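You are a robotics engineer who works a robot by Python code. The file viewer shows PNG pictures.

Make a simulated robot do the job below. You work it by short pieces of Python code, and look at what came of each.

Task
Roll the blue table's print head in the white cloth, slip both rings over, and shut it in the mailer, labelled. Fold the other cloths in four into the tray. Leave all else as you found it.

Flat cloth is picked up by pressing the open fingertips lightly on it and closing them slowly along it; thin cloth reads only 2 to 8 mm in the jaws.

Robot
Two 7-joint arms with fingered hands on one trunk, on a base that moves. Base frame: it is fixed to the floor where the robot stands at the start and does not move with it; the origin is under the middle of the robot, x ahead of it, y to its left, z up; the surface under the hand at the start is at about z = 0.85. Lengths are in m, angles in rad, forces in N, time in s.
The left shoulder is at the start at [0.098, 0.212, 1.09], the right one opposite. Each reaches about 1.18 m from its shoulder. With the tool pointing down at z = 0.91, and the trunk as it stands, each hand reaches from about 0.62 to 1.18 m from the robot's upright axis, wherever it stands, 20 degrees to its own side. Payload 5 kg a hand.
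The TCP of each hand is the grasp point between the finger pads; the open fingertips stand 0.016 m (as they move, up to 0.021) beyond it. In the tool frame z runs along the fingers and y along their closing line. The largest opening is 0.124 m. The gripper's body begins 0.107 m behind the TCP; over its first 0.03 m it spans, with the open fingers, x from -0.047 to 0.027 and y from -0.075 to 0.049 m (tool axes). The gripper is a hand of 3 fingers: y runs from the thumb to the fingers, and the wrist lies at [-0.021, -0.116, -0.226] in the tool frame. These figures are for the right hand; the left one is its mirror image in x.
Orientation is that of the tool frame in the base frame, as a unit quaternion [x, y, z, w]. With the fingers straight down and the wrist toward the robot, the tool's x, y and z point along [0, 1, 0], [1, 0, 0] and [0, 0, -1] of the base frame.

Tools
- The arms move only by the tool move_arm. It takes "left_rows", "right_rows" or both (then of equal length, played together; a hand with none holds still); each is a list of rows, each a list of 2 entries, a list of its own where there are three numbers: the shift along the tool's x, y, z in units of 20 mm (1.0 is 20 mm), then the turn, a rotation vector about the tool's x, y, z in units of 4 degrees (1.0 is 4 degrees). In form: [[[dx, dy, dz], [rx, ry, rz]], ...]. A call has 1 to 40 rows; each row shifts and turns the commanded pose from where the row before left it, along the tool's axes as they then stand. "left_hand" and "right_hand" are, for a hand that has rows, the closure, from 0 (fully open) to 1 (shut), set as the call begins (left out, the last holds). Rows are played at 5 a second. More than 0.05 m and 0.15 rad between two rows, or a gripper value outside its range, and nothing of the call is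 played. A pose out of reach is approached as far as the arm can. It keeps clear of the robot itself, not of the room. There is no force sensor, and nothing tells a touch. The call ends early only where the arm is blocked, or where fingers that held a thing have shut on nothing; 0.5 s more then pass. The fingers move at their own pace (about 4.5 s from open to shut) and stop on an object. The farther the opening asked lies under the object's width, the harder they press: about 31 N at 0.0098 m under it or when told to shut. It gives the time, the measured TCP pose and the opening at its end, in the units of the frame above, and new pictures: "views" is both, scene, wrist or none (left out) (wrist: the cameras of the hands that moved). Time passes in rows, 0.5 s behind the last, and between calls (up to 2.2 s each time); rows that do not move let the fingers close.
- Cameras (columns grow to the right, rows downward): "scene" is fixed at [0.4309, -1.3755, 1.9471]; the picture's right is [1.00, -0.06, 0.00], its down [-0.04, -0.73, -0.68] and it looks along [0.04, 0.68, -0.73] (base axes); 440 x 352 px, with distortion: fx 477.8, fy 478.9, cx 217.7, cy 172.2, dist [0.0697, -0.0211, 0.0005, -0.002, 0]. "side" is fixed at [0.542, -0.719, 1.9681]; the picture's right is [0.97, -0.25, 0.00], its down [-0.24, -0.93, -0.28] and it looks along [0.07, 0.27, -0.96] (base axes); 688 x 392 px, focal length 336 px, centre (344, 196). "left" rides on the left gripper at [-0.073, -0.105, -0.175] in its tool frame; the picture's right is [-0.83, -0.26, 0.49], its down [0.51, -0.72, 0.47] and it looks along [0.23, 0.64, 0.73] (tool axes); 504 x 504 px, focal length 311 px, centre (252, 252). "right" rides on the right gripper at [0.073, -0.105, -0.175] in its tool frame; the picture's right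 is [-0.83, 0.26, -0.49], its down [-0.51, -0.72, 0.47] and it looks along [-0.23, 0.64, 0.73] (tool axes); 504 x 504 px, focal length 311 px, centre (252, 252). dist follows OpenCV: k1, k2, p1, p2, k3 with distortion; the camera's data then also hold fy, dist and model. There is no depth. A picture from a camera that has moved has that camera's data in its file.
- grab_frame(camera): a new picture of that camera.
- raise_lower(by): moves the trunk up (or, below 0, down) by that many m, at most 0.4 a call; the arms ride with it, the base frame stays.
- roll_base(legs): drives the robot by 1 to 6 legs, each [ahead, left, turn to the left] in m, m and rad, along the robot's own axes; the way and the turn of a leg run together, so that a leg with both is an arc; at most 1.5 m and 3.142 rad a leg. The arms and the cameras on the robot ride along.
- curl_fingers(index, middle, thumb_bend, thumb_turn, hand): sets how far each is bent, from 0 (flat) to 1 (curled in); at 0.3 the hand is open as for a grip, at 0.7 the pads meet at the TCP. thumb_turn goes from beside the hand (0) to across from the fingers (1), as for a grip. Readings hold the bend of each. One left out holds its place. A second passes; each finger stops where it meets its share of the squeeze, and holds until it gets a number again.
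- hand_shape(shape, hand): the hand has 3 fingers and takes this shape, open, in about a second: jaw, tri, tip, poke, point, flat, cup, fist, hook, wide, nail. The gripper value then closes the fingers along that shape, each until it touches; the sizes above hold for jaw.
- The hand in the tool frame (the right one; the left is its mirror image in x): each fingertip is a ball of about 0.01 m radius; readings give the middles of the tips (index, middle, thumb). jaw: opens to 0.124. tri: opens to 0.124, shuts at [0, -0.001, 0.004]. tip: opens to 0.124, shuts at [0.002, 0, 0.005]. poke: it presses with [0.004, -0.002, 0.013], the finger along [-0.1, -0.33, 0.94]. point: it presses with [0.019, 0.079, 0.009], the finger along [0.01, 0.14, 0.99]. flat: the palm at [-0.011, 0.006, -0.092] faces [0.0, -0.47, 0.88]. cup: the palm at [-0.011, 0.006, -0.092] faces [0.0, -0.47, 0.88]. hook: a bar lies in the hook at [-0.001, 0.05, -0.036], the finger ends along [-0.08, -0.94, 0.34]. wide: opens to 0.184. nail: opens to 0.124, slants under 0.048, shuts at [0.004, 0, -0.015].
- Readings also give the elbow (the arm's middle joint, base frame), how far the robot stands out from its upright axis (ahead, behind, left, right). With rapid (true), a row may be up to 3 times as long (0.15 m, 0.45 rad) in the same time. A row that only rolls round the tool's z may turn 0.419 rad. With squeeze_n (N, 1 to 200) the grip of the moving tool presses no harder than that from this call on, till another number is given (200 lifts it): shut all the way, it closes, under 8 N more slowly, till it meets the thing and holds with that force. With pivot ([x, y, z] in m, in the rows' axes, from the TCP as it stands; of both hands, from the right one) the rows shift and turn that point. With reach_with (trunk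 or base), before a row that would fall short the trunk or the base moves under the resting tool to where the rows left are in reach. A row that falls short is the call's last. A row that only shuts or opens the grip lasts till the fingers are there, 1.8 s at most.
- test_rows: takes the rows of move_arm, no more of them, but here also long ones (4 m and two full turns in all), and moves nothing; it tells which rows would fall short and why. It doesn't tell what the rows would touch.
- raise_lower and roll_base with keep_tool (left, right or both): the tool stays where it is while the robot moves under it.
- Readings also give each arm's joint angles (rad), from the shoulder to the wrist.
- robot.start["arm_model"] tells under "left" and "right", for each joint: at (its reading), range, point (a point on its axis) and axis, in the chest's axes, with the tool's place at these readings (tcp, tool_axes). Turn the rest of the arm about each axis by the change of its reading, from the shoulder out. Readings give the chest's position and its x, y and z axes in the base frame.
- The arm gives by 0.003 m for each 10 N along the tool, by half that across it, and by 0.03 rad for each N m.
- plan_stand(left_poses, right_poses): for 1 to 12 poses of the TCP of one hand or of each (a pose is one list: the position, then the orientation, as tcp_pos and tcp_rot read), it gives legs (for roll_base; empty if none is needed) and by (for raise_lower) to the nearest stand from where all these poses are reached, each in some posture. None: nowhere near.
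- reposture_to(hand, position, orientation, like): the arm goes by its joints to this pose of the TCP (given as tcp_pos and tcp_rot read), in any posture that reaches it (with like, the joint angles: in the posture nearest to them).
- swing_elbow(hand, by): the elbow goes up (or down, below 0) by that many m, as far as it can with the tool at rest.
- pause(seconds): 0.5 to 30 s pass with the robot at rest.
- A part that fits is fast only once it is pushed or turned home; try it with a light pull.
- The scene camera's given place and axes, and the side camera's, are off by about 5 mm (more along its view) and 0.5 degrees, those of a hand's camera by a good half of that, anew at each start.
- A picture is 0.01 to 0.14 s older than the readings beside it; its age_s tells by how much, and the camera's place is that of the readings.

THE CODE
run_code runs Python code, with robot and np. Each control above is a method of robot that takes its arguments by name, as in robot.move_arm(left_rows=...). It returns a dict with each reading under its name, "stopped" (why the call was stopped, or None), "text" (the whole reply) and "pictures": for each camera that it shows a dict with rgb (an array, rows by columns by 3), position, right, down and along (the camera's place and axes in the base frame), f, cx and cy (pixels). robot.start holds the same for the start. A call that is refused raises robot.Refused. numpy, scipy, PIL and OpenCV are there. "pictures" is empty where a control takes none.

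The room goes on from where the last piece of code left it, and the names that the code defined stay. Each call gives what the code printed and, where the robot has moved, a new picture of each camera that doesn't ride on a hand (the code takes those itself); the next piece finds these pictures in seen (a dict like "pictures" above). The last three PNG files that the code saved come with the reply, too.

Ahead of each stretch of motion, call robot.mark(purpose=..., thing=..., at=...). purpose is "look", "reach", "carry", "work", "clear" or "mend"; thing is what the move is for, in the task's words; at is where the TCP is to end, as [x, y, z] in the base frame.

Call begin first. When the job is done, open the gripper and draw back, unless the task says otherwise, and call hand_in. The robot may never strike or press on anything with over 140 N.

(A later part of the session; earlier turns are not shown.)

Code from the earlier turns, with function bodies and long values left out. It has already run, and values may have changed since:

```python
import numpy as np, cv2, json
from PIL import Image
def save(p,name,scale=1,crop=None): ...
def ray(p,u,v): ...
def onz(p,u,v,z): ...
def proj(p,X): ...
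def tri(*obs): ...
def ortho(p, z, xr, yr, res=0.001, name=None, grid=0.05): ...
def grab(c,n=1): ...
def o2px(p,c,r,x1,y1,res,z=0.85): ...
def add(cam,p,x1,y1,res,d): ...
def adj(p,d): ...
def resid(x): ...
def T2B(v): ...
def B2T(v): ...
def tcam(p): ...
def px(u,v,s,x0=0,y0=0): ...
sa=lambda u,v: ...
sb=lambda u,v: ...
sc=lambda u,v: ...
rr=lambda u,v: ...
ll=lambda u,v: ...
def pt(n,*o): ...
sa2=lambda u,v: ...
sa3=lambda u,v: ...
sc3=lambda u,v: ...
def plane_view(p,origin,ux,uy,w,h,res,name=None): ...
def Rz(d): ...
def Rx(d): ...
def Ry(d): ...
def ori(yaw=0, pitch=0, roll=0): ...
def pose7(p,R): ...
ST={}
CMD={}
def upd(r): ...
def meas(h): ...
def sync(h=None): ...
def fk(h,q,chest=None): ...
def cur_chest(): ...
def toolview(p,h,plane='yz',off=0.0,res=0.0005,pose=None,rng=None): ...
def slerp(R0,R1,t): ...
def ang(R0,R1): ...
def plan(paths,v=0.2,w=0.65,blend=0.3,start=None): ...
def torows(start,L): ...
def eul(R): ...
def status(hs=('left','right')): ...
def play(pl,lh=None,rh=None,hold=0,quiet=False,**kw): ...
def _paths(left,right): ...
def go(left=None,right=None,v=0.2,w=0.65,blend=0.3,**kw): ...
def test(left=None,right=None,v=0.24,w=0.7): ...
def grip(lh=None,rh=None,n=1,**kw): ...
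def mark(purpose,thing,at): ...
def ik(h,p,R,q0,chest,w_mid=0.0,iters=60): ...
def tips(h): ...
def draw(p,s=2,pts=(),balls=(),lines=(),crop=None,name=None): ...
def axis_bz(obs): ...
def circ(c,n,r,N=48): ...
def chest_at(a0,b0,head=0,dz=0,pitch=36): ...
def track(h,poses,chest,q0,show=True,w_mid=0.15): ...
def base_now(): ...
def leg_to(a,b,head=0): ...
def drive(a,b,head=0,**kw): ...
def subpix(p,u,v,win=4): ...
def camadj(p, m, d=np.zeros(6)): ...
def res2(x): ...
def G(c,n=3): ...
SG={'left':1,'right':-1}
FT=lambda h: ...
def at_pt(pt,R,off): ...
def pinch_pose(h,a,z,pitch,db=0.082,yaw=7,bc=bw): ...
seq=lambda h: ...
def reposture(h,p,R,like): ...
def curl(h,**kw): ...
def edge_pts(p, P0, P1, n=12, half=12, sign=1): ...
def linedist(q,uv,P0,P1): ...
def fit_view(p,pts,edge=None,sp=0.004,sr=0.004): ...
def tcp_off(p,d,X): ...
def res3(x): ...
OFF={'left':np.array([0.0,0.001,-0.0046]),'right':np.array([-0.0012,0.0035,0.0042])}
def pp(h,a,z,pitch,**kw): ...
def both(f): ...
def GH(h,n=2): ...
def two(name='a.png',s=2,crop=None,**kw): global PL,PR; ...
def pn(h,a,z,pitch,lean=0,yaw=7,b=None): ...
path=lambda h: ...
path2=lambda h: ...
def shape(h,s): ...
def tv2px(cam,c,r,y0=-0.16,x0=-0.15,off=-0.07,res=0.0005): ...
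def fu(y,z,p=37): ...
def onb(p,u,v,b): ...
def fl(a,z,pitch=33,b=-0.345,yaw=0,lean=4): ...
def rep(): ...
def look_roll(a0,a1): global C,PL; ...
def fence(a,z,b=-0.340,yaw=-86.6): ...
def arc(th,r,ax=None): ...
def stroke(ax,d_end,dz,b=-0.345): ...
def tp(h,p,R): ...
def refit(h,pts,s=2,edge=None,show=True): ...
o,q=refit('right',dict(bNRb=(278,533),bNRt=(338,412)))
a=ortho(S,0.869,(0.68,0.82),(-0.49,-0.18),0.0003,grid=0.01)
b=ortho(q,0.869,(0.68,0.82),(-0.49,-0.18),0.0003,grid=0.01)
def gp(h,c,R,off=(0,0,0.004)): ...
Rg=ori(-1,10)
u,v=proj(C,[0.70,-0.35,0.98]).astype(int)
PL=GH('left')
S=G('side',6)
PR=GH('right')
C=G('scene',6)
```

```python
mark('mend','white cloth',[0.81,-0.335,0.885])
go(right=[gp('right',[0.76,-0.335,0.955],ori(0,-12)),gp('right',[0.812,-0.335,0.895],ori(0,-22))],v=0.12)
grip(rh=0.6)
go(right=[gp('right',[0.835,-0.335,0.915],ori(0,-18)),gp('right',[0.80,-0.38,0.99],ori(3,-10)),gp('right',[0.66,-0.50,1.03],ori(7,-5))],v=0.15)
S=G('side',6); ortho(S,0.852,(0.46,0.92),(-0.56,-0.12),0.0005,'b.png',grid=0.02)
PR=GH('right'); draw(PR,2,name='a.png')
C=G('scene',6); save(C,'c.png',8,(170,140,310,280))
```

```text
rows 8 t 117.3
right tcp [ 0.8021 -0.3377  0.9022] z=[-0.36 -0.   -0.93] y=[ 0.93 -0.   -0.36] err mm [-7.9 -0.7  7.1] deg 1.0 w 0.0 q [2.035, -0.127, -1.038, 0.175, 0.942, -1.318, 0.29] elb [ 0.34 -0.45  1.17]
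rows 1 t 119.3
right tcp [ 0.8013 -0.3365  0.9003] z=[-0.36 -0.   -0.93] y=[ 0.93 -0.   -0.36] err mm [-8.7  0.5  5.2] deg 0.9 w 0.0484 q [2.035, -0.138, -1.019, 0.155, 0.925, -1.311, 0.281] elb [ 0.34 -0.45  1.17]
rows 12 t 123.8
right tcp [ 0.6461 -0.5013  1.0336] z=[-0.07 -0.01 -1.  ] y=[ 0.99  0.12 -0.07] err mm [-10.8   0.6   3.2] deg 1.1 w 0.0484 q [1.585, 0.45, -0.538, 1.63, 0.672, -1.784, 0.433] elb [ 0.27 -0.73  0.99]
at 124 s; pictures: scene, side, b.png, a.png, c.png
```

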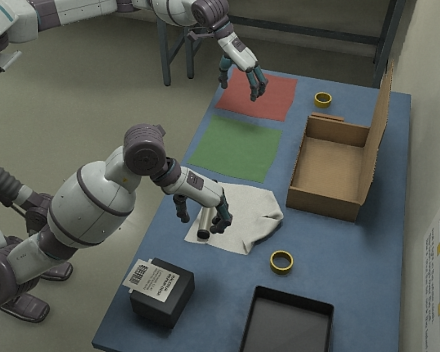

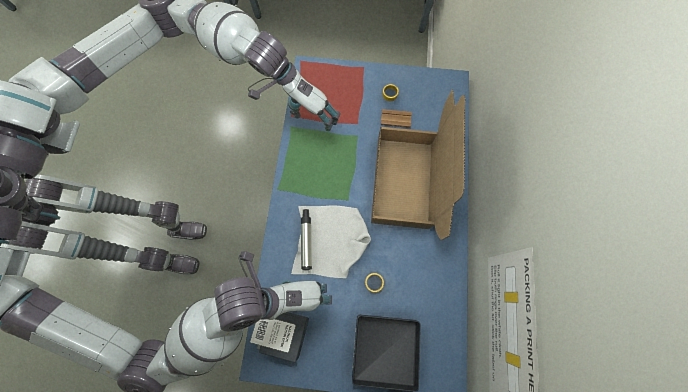

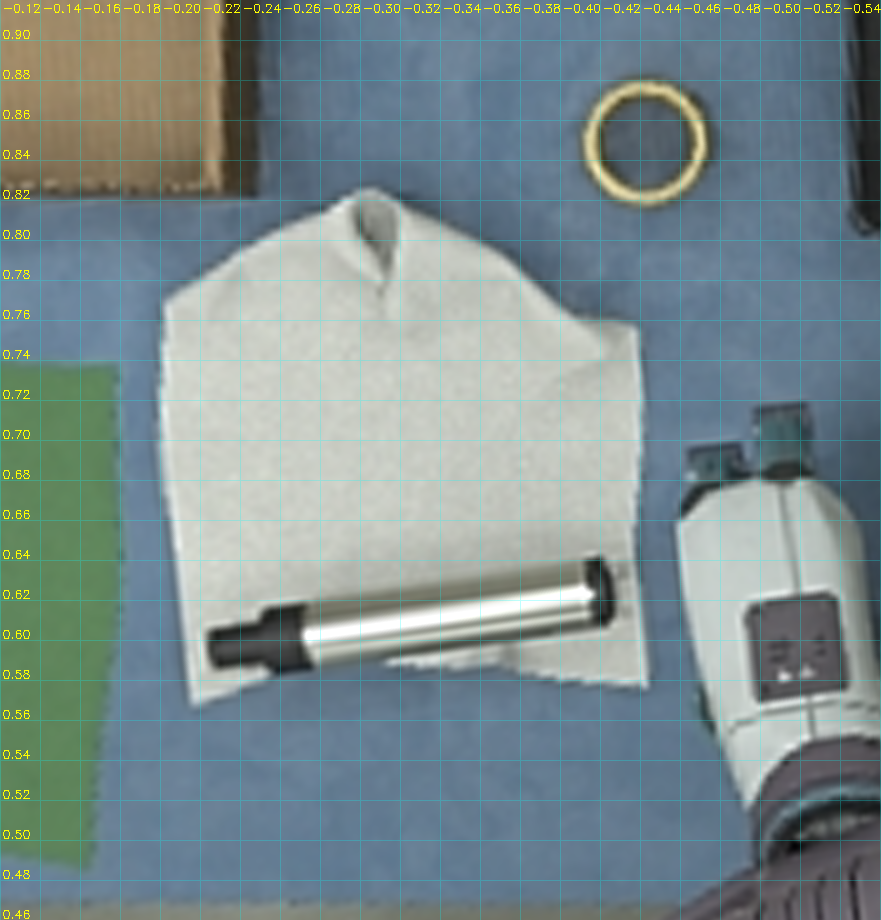

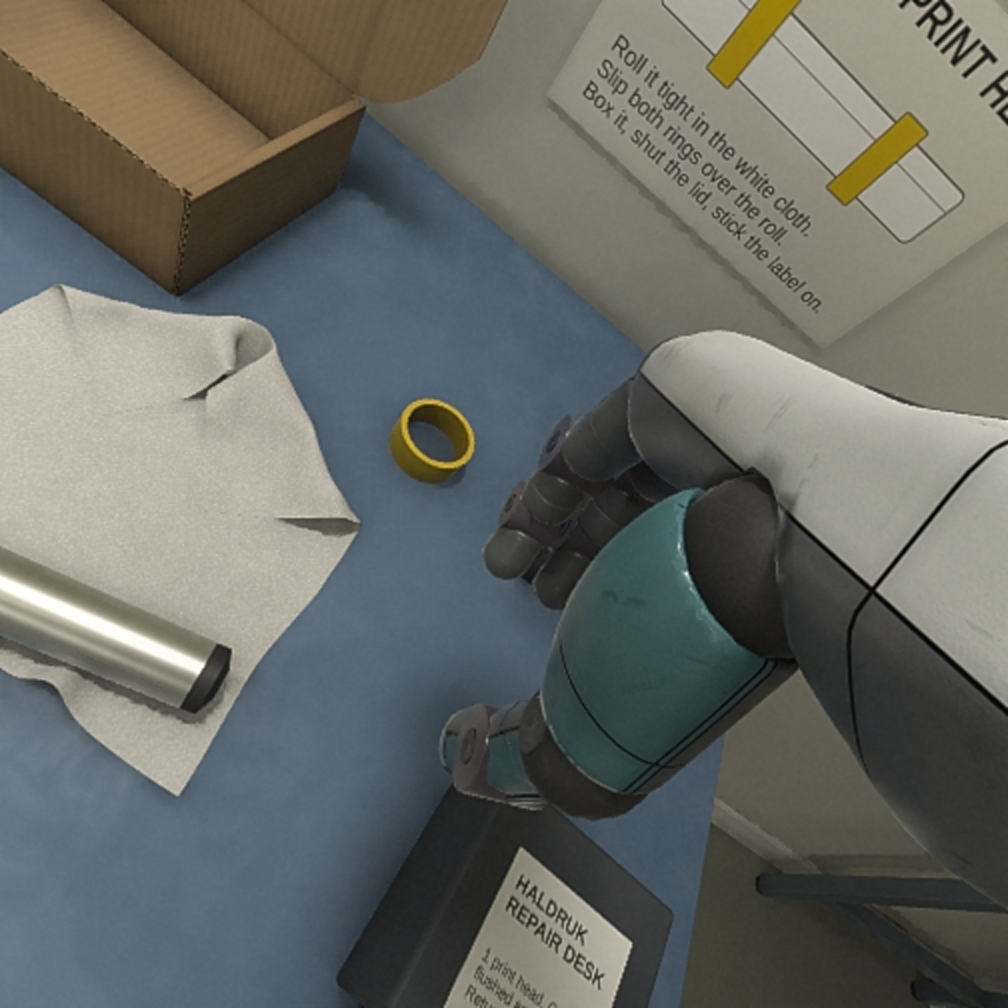

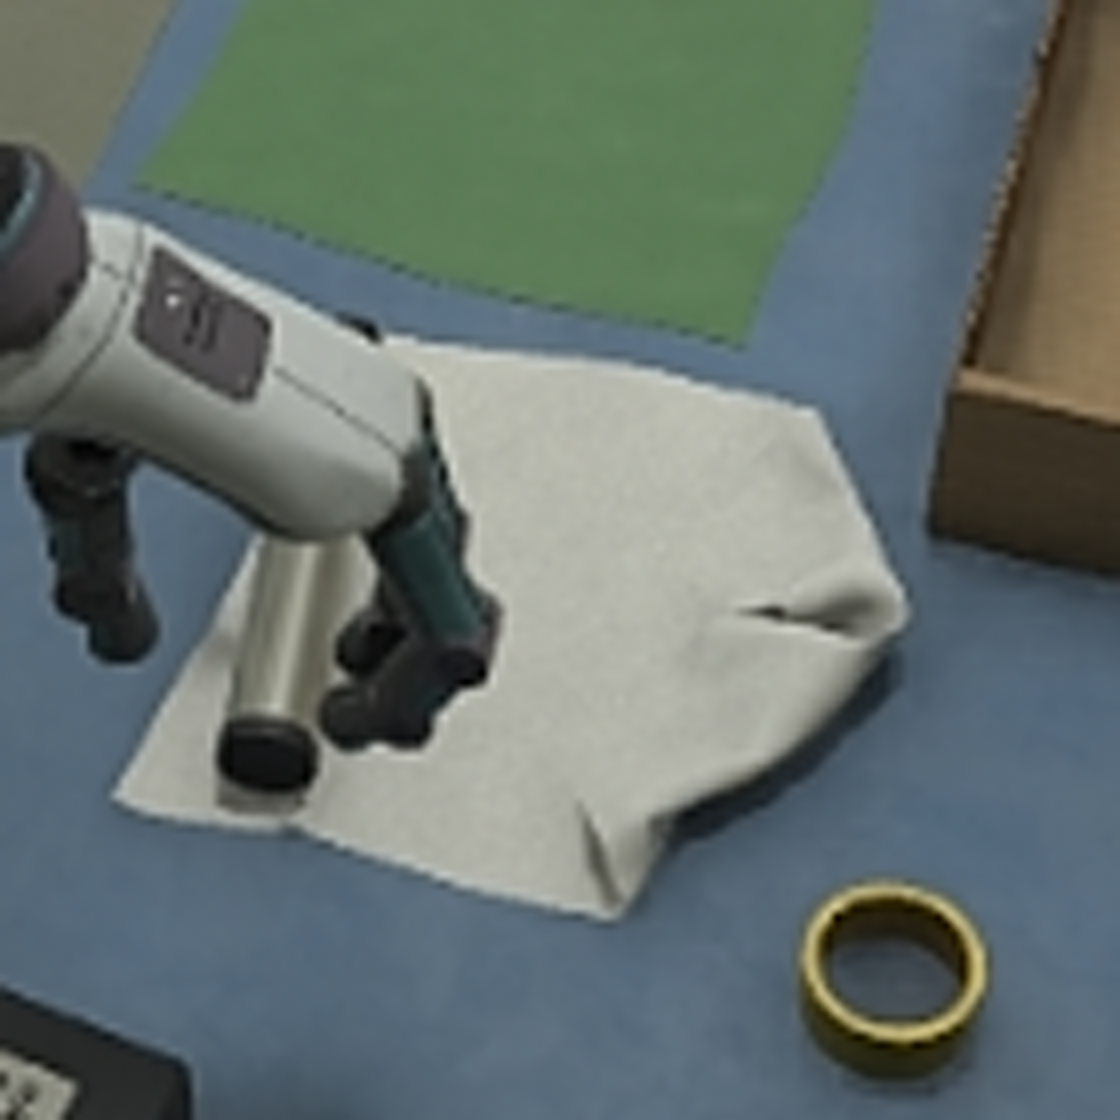

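```python
sync('right')
def go(left=None,right=None,v=0.2,w=0.65,blend=0.3,check=True,**kw):
    pl=plan(_paths(left,right),v,w,blend)
    if check:
        N=len(list(pl.values())[0]); k=int(np.ceil(N/40))
        t=robot.test_rows(**{h+'_rows':torows(CMD[h],pl[h][::-1][::k][::-1]) for h in pl})['text']
        if 'every row is in reach' not in t: print('NOT MOVED:',t); raise RuntimeError('reach')
    r=play(pl,**kw)
    extra=[l for l in r['text'].split('\n') if not any(l.startswith(k) for k in('clock','left_','right_','trunk','robot x','stands','chest'))]
    if extra: print('TEXT',extra)
    return r
mark('mend','print head',[0.6115,-0.327,0.872])
Rg=ori(7.9)
go(left=[gp('left',[0.605,-0.22,0.97],ori(0)),gp('left',[0.6115,-0.327,0.925],Rg)],v=0.2,lh=0.5)
PL=GH('left'); draw(PL,2,name='a.png')
ortho(PL,0.869,(0.54,0.68),(-0.47,-0.18),0.0003,'b.png',grid=0.01)
im=ortho(PL,0.853,(0.64,0.86),(-0.47,-0.18),0.0003,grid=0).astype(float); im=np.clip((im-150)*3.5+60,0,255).astype(np.uint8); Image.fromarray(im).save('c.png')
```

```text
rows 11 t 126.5
left tcp [ 0.6123 -0.3284  0.9334] z=[ 0. -0. -1.] y=[0.99 0.14 0.  ] err mm [ 0.8 -0.4 -0.2] deg 0.3 w 0.0616 q [1.838, 0.466, -1.264, 1.716, 0.724, -1.592, 1.255] elb [0.3  0.07 1.07]
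TEXT ["left joints allow a turn about the tool's z of: [3.84, -1.222]"]
at 127 s; pictures: scene, side, a.png, b.png, c.png
```

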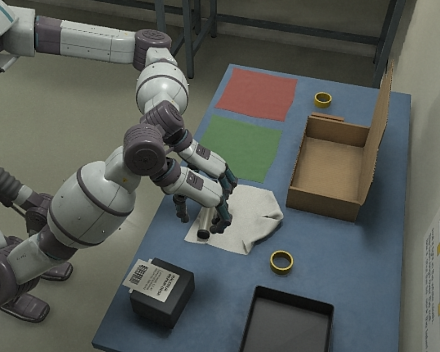

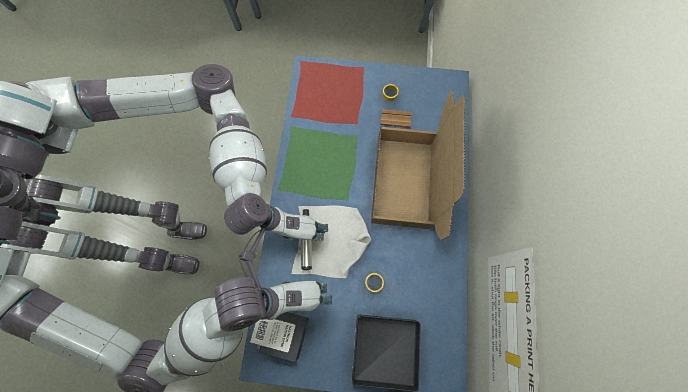

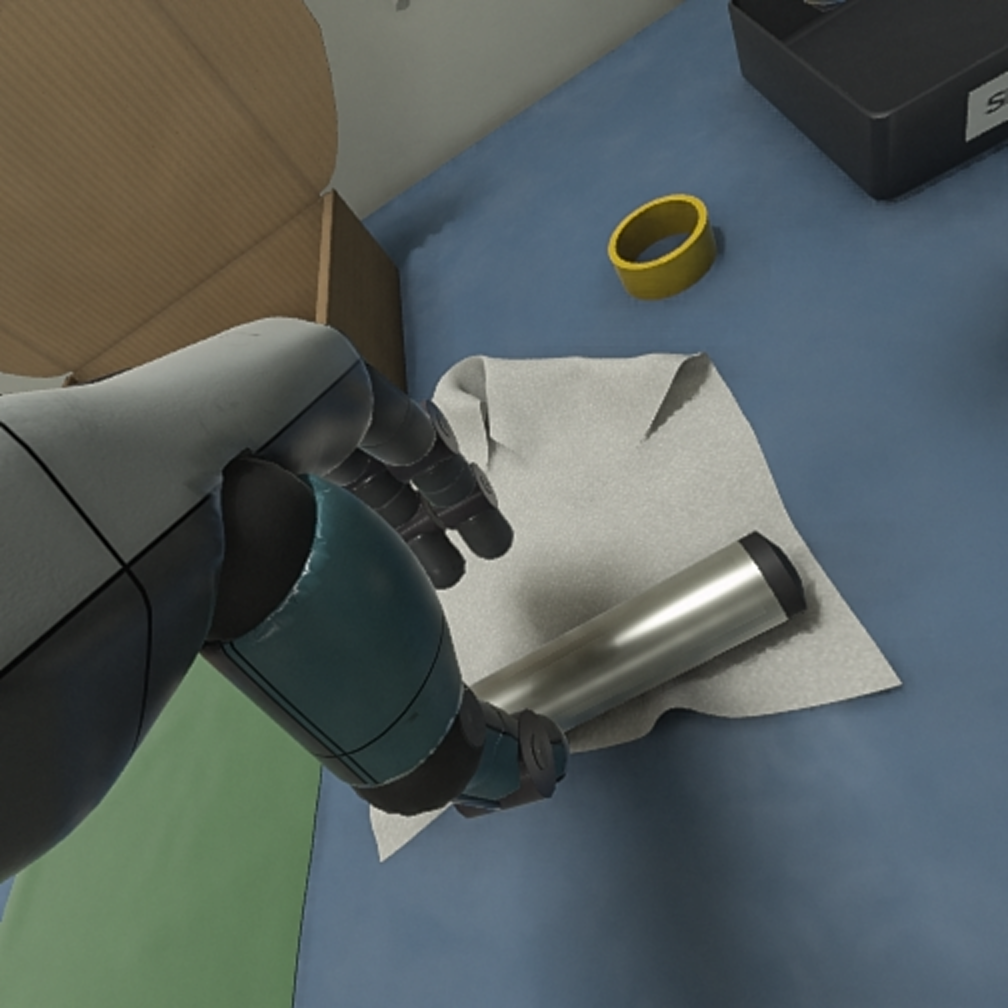

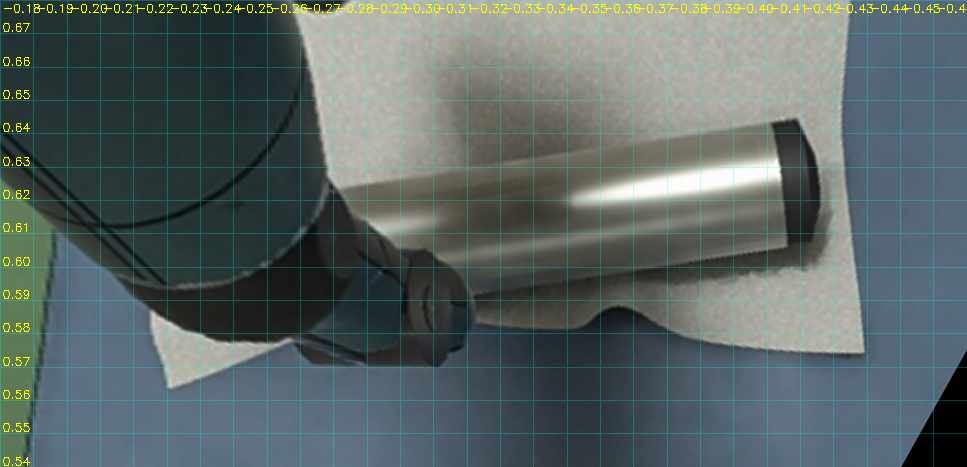

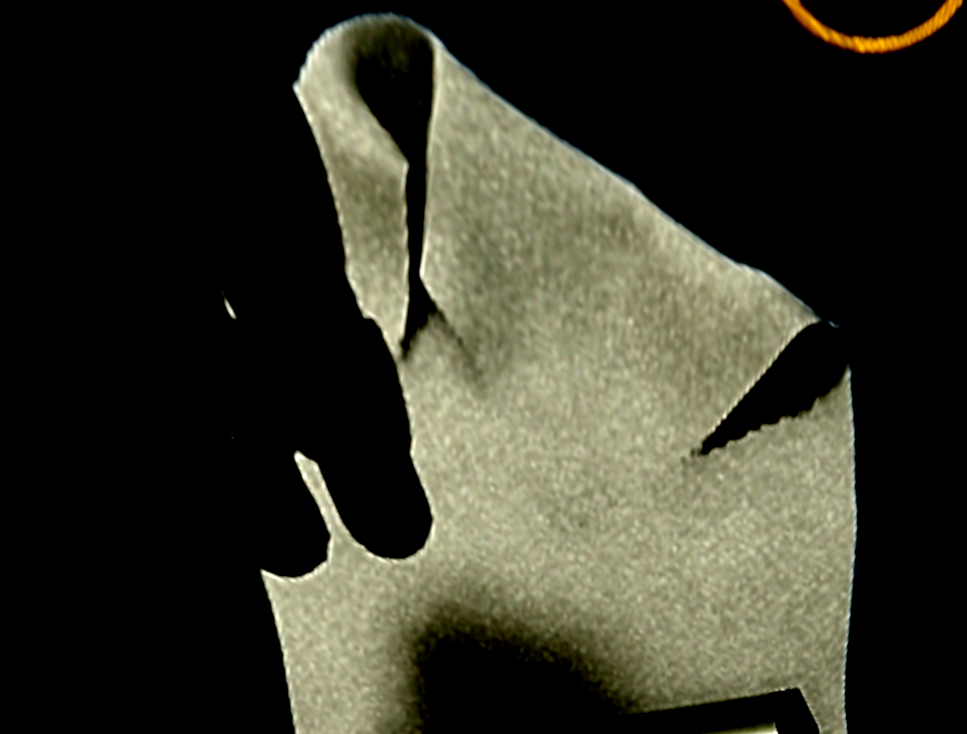

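```python
go(left=[gp('left',[0.6115,-0.327,0.868],Rg)],v=0.08,quiet=True)
grip(lh=1.0,squeeze_n=20); print(ST['left_fingertips'])
go(left=[gp('left',[0.6115,-0.327,0.90],Rg),gp('left',[0.62,-0.20,0.95],ori(3)),gp('left',[0.62,-0.09,0.96],ori(0))],v=[0.1,0.2,0.2])
print(ST['left_fingertips'])
PL=GH('left'); draw(PL,2,name='a.png')
S=G('side',6); ortho(S,0.852,(0.46,0.92),(-0.56,-0.12),0.0005,'b.png',grid=0.02)
```

```text
TEXT ["left joints allow a turn about the tool's z of: [3.84, -1.396]"]
rows 1 t 130.9
left tcp [ 0.6127 -0.3281  0.8772] z=[ 0. -0. -1.] y=[0.99 0.14 0.  ] err mm [ 1.2 -0.1  0.6] deg 0.2 w 0.0278 q [1.782, 0.471, -1.311, 1.7, 0.67, -1.522, 1.281] elb [0.29 0.07 1.05]
[[-0.0088, 0.0213, 0.0048], [0.0155, 0.0228, 0.0046], [0.0, -0.0272, 0.0026]]
rows 10 t 133.3
left tcp [ 0.6208 -0.0919  0.9684] z=[ 0.   -0.01 -1.  ] y=[1. 0. 0.] err mm [ 0.8 -0.9 -0.2] deg 0.4 w 0.027 q [1.829, 0.885, -1.171, 1.78, 0.949, -1.339, 0.853] elb [0.19 0.23 1.11]
TEXT ["left joints allow a turn about the tool's z of: [3.491, -2.443]"]
[[-0.0088, 0.0213, 0.0048], [0.0164, 0.0214, 0.0055], [0.0, -0.0272, 0.0026]]
at 133 s; pictures: scene, side, a.png, b.png
```

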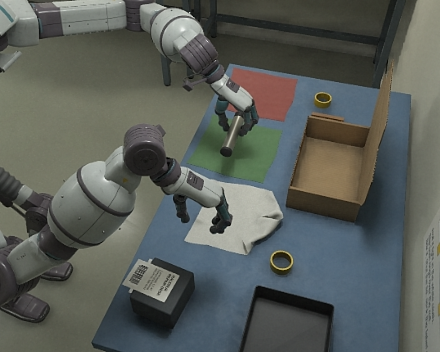

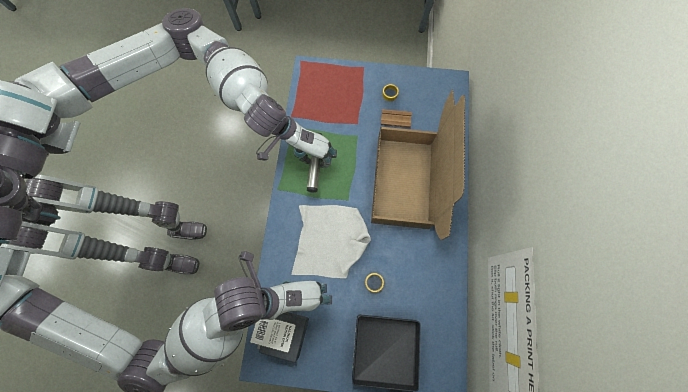

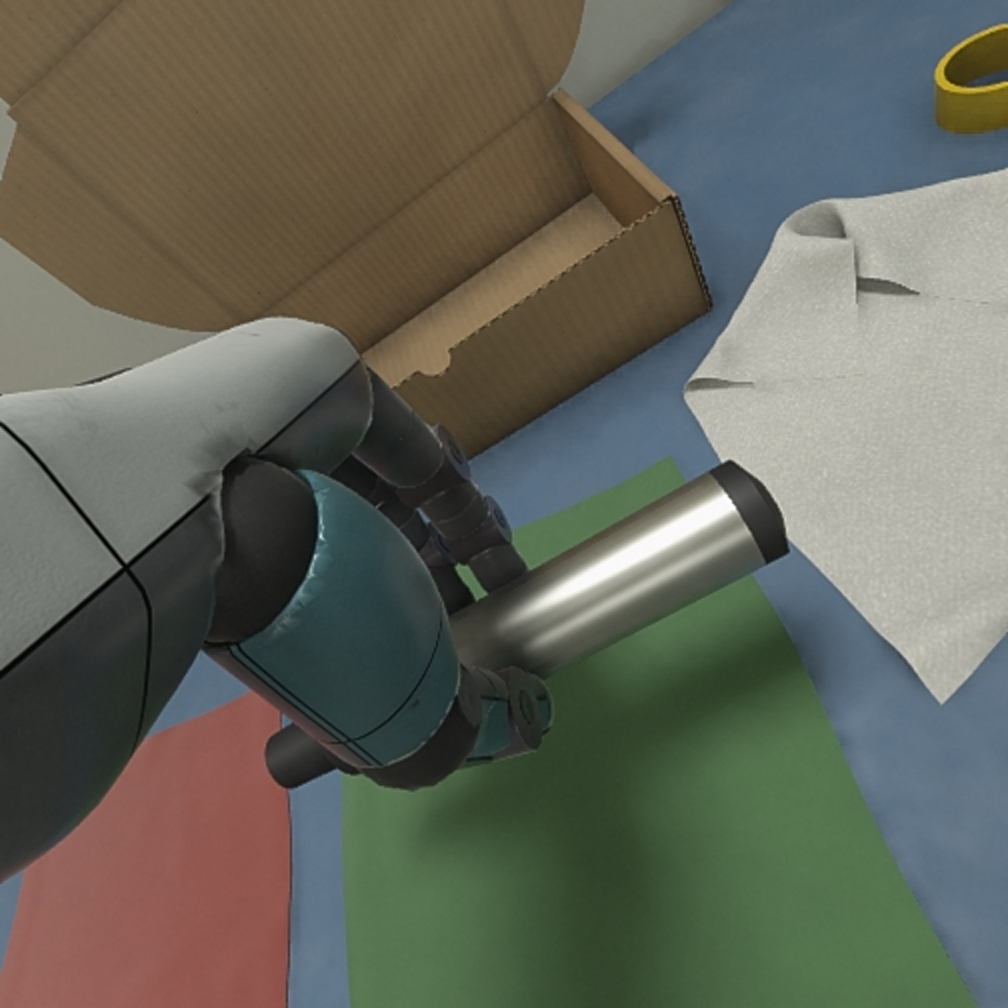

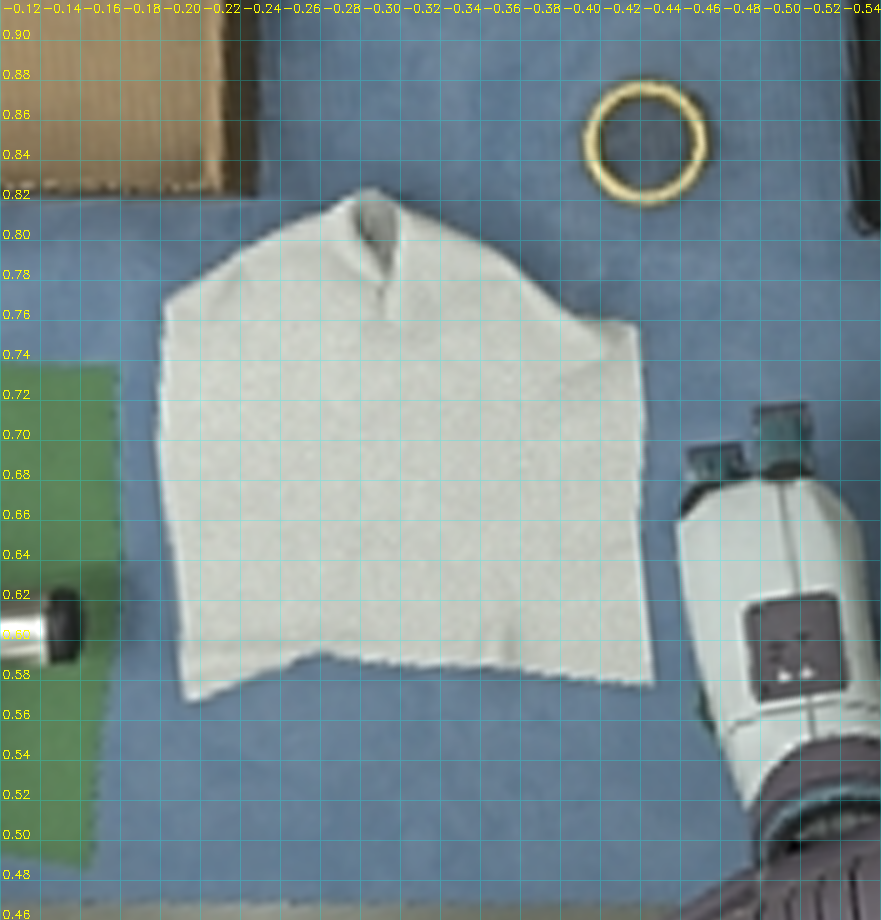

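```python
def fp(h,a,b,z,yaw=0,pitch=-8,lean=0):
    p,R=at_pt([a,b,z],ori(yaw,pitch,-SG[h]*lean),FT(h)); return p-OFF[h],R
def rep(hs=('left','right')):
    for h in hs: print(h,ST[h+'_bend'],np.round(tips(h)+OFF[h],4).tolist())
_go=go
def go(*a,**k):
    pl_print=print
    r=_go(*a,**k); return r
OFF['right']=np.array([0.001,0.003,0.004])
mark('mend','white cloth',fp('right',0.497,-0.338,0.858)[0])
curl('right',index=0.7,middle=0.7,thumb_bend=0.15)
go(right=[fp('right',0.62,-0.37,0.95),fp('right',0.613,-0.325,0.885),fp('right',0.613,-0.325,0.857)],v=[0.2,0.15,0.05])
rep(['right'])
go(right=[fp('right',0.497,-0.340,0.857)],v=0.07)
rep(['right'])
S=G('side',6); ortho(S,0.852,(0.42,0.88),(-0.56,-0.12),0.0005,'b.png',grid=0.02)
C=G('scene',6); save(C,'c.png',8,(130,140,280,280))
```

```text
right curl None [0.69, 0.7, 0.24, 1.0] [[0.009, 0.0104, 0.0041], [-0.0161, 0.0094, 0.0052], [-0.0077, -0.0854, -0.0041]] 0.0824
rows 11 t 137.2
right tcp [ 0.6014 -0.3238  0.8628] z=[-0.14 -0.   -0.99] y=[ 0.99  0.   -0.14] err mm [-0.9  0.2  3.4] deg 0.2 w 0.0814 q [1.415, 0.251, -0.749, 1.637, 0.436, -1.737, 0.75] elb [ 0.25 -0.64  0.9 ]
TEXT ["right joints allow a turn about the tool's z of: [0.524, -2.793]"]
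right [0.7, 0.7, 0.19, 1.0] [[0.6109, -0.3117, 0.86], [0.611, -0.3369, 0.8604], [0.5175, -0.329, 0.8826]]
rows 10 t 139.5
right tcp [ 0.4865 -0.3388  0.8629] z=[-0.14  0.   -0.99] y=[ 0.99  0.   -0.14] err mm [0.2 0.2 3.5] deg 0.3 w 0.0806 q [1.285, 0.335, -0.745, 1.976, 0.429, -1.892, 0.859] elb [ 0.2  -0.68  0.86]
TEXT ["right joints allow a turn about the tool's z of: [1.745, -4.014]"]
right [0.7, 0.7, 0.18, 1.0] [[0.4949, -0.3265, 0.8621], [0.4962, -0.3518, 0.8604], [0.4025, -0.344, 0.8823]]
at 140 s; pictures: scene, side, b.png, c.png
```

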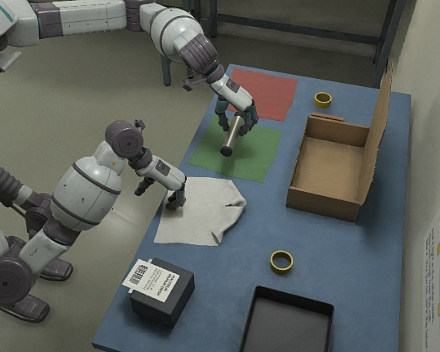

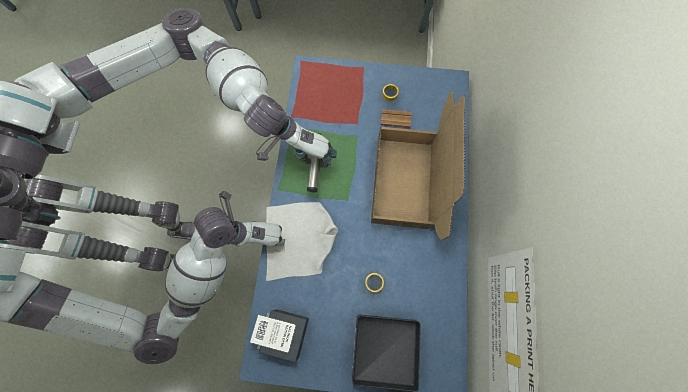

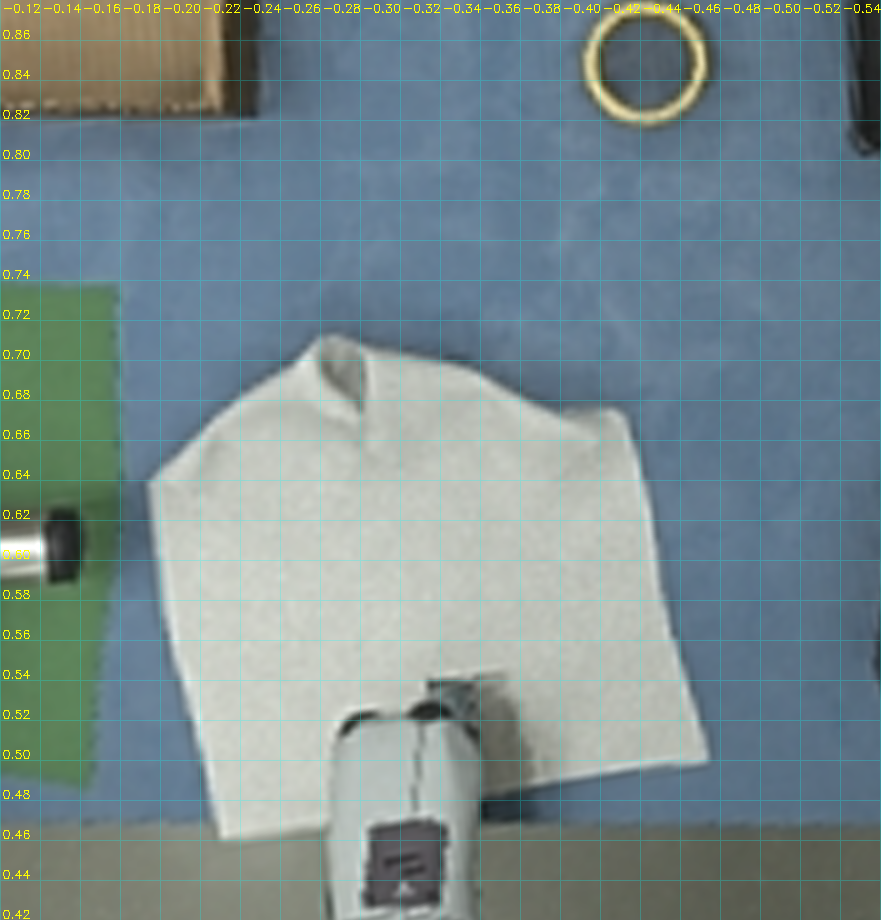

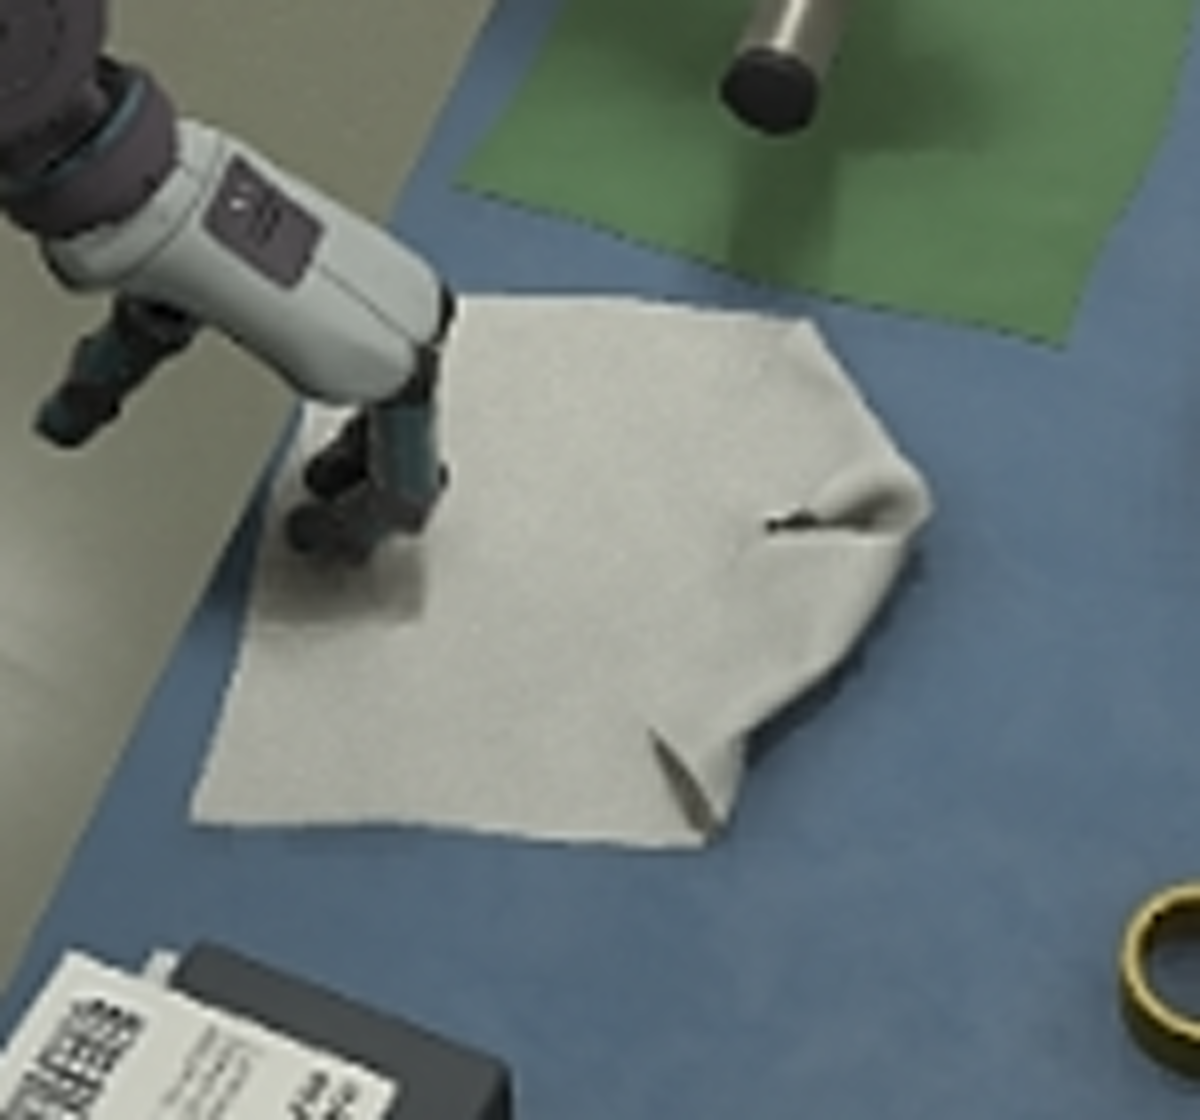

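```python
import builtins
def go(left=None,right=None,v=0.2,w=0.65,blend=0.3,check=True,**kw):
    pl=plan(_paths(left,right),v,w,blend)
    if check:
        N=len(list(pl.values())[0]); k=int(np.ceil(N/40))
        t=robot.test_rows(**{h+'_rows':torows(CMD[h],pl[h][::-1][::k][::-1]) for h in pl})['text']
        if 'every row is in reach' not in t: print('NOT MOVED:',t); raise RuntimeError('reach')
    r=play(pl,**kw)
    extra=[l for l in r['text'].split('\n') if not any(l.startswith(k) for k in('clock','left_','right_','trunk','robot x','stands','chest','left joints allow','right joints allow'))]
    if extra: print('TEXT',extra)
    return r
go(right=[fp('right',0.497,-0.340,0.857,yaw=-11)],w=0.2,quiet=True)
S=G('side',6); ortho(S,0.852,(0.42,0.80),(-0.56,-0.12),0.0005,'b.png',grid=0.02)
```

```text
at 141 s; pictures: scene, side, b.png
```

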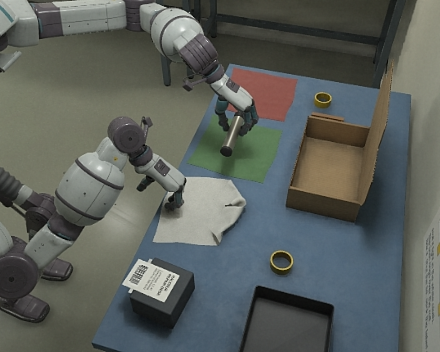

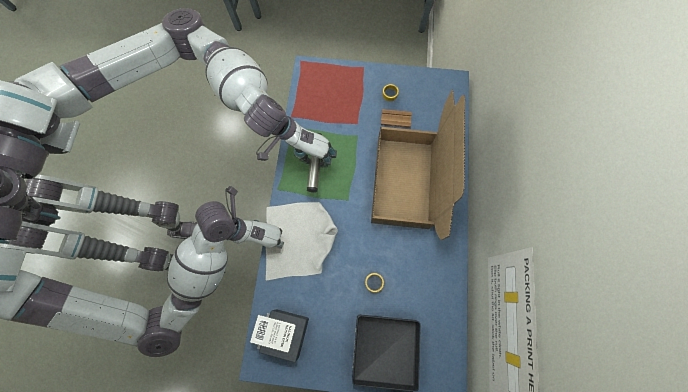

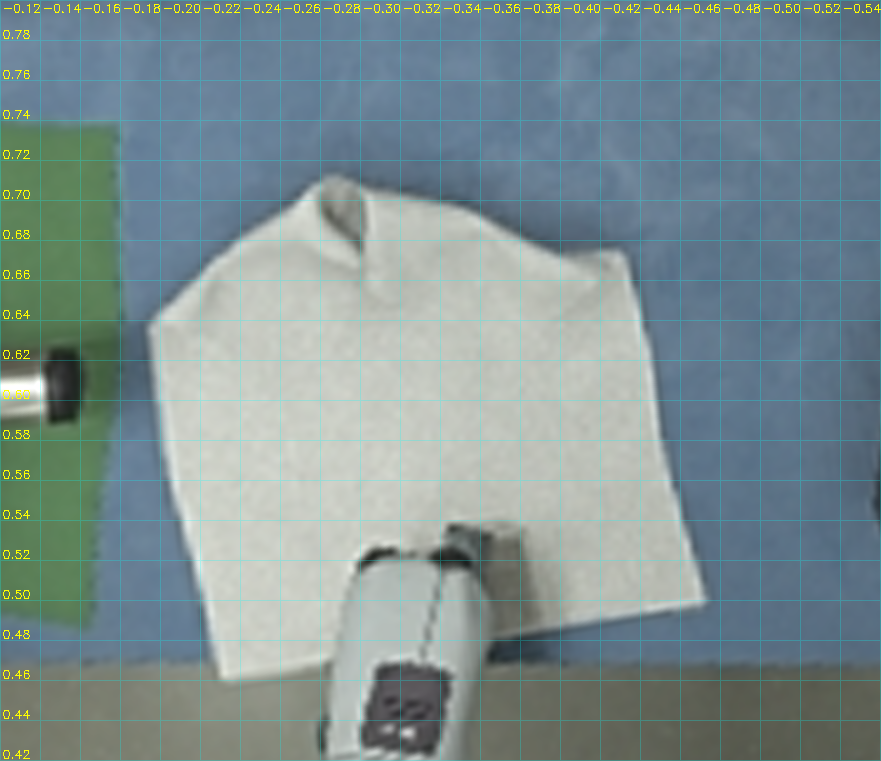

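```python
OFF['right']=np.array([-0.0012,0.0035,0.0042]); bw=-0.340
go(right=[fp('right',0.497,-0.345,0.885,yaw=-8,pitch=-5),fp('right',0.505,-0.40,0.905,yaw=3,pitch=25),pp('right',0.514,0.88,48),pp('right',0.514,0.857,50)],v=[0.1,0.2,0.15,0.05])
rep(['right'])
go(right=[pp('right',0.474,0.8572,52)],v=0.04)
rep(['right'])
S=G('side',6); ortho(S,0.852,(0.42,0.80),(-0.56,-0.12),0.0005,'b.png',grid=0.02)
PL=GH('left'); draw(PL,2,name='a.png')
```

```text
rows 13 t 144.0
right tcp [ 0.5026 -0.4229  0.8497] z=[ 0.76  0.1  -0.65] y=[0.64 0.08 0.76] err mm [-1.6 -0.1  1.7] deg 0.4 w 0.083 q [0.834, 0.698, -0.791, 2.196, -0.588, -0.916, 1.222] elb [ 0.01 -0.83  0.83]
right [0.69, 0.69, 0.18, 1.0] [[0.5106, -0.4096, 0.8583], [0.5146, -0.4335, 0.8591], [0.4444, -0.4346, 0.7904]]
rows 7 t 145.6
right tcp [ 0.4639 -0.4228  0.8491] z=[ 0.78  0.11 -0.62] y=[0.62 0.08 0.78] err mm [-0.5 -0.   1.3] deg 0.7 w 0.0834 q [0.757, 0.723, -0.794, 2.267, -0.686, -0.93, 1.262] elb [-0.02 -0.84  0.82]
right [0.68, 0.69, 0.18, 1.0] [[0.4725, -0.4092, 0.8585], [0.4756, -0.4334, 0.8588], [0.4076, -0.4342, 0.788]]
at 146 s; pictures: scene, side, b.png, a.png
```

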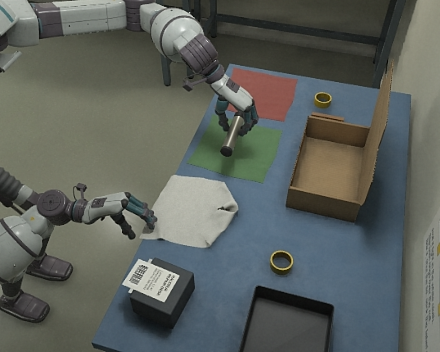

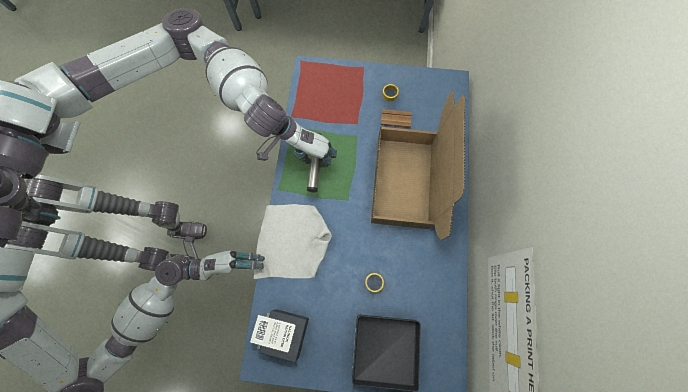

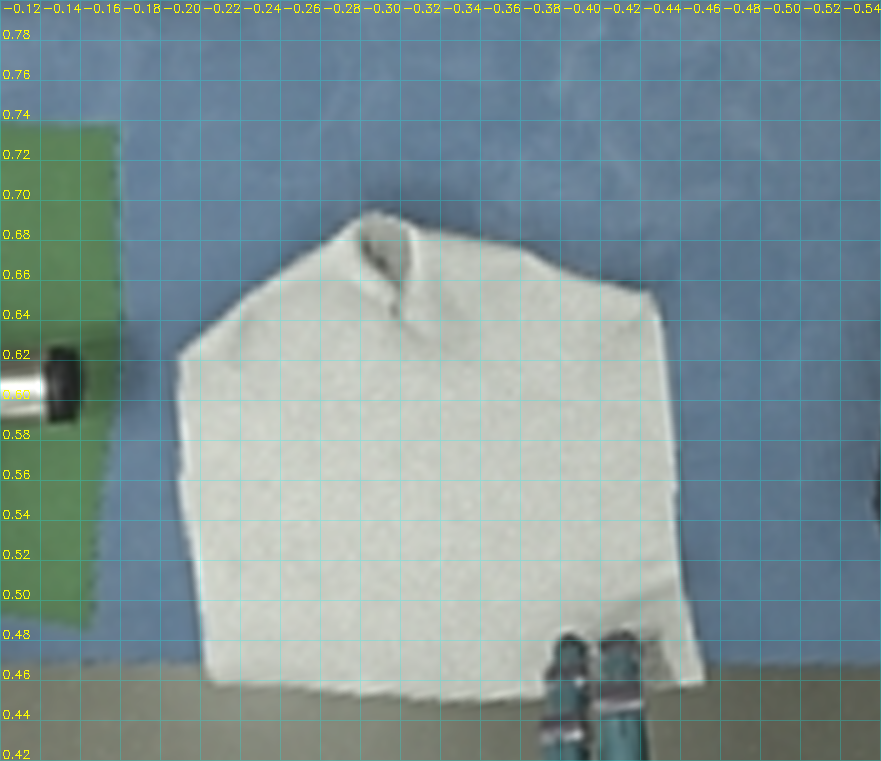

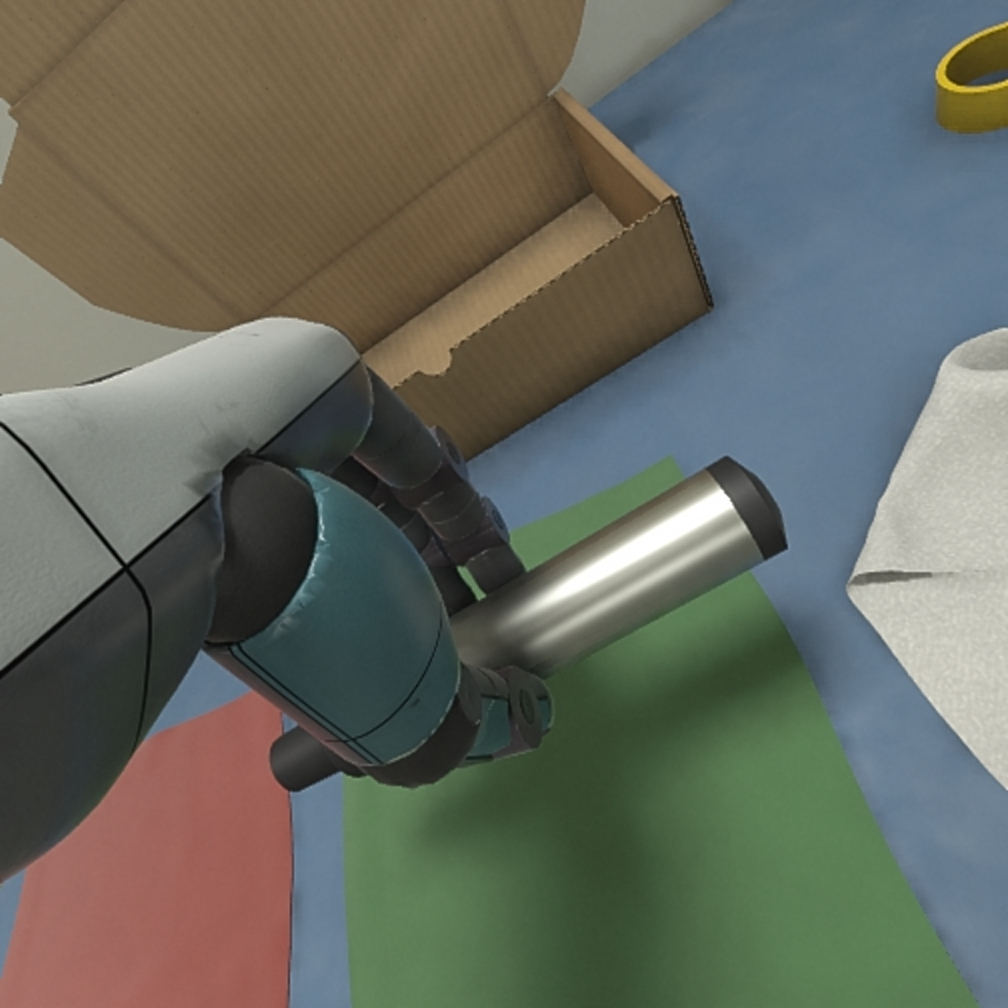

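```python
mark('mend','print head',[0.528,-0.329,0.872])
Rg=ori(1)
go(left=[gp('left',[0.55,-0.28,0.93],Rg),gp('left',[0.528,-0.329,0.895],Rg),gp('left',[0.528,-0.329,0.868],Rg)],v=[0.2,0.15,0.05])
grip(lh=0.6,quiet=True)
go(left=[gp('left',[0.528,-0.329,0.92],Rg),gp('left',[0.58,-0.30,0.95],ori(0,-8))],v=0.15)
PL=GH('left'); draw(PL,2,name='a.png')
def enh(p,z,xr,yr,res,name,lo=150,g=3.5,grid=0.02):
    q=dict(p); q['rgb']=np.clip((p['rgb'].astype(float)-lo)*g+60,0,255).astype(np.uint8); return ortho(q,z,xr,yr,res,name,grid)
enh(PL,0.852,(0.48,0.74),(-0.50,-0.16),0.0003,'c.png',lo=140,g=2.5)
PR=GH('right'); draw(PR,2,name='b.png')
```

```text
rows 12 t 148.4
left tcp [ 0.5291 -0.3306  0.8778] z=[ 0.01 -0.   -1.  ] y=[1.   0.01 0.01] err mm [ 1.1 -0.6  1.2] deg 0.5 w 0.0258 q [1.749, 0.559, -1.321, 1.941, 0.672, -1.552, 1.292] elb [0.27 0.11 1.04]
rows 6 t 151.4
left tcp [ 0.5813 -0.3015  0.9596] z=[-0.14 -0.   -0.99] y=[ 0.99  0.   -0.14] err mm [ 0.8 -0.5  1. ] deg 0.1 w 0.0502 q [1.868, 0.534, -1.216, 1.742, 0.937, -1.6, 1.082] elb [0.29 0.1  1.09]
at 151 s; pictures: scene, side, a.png, c.png, b.png
```

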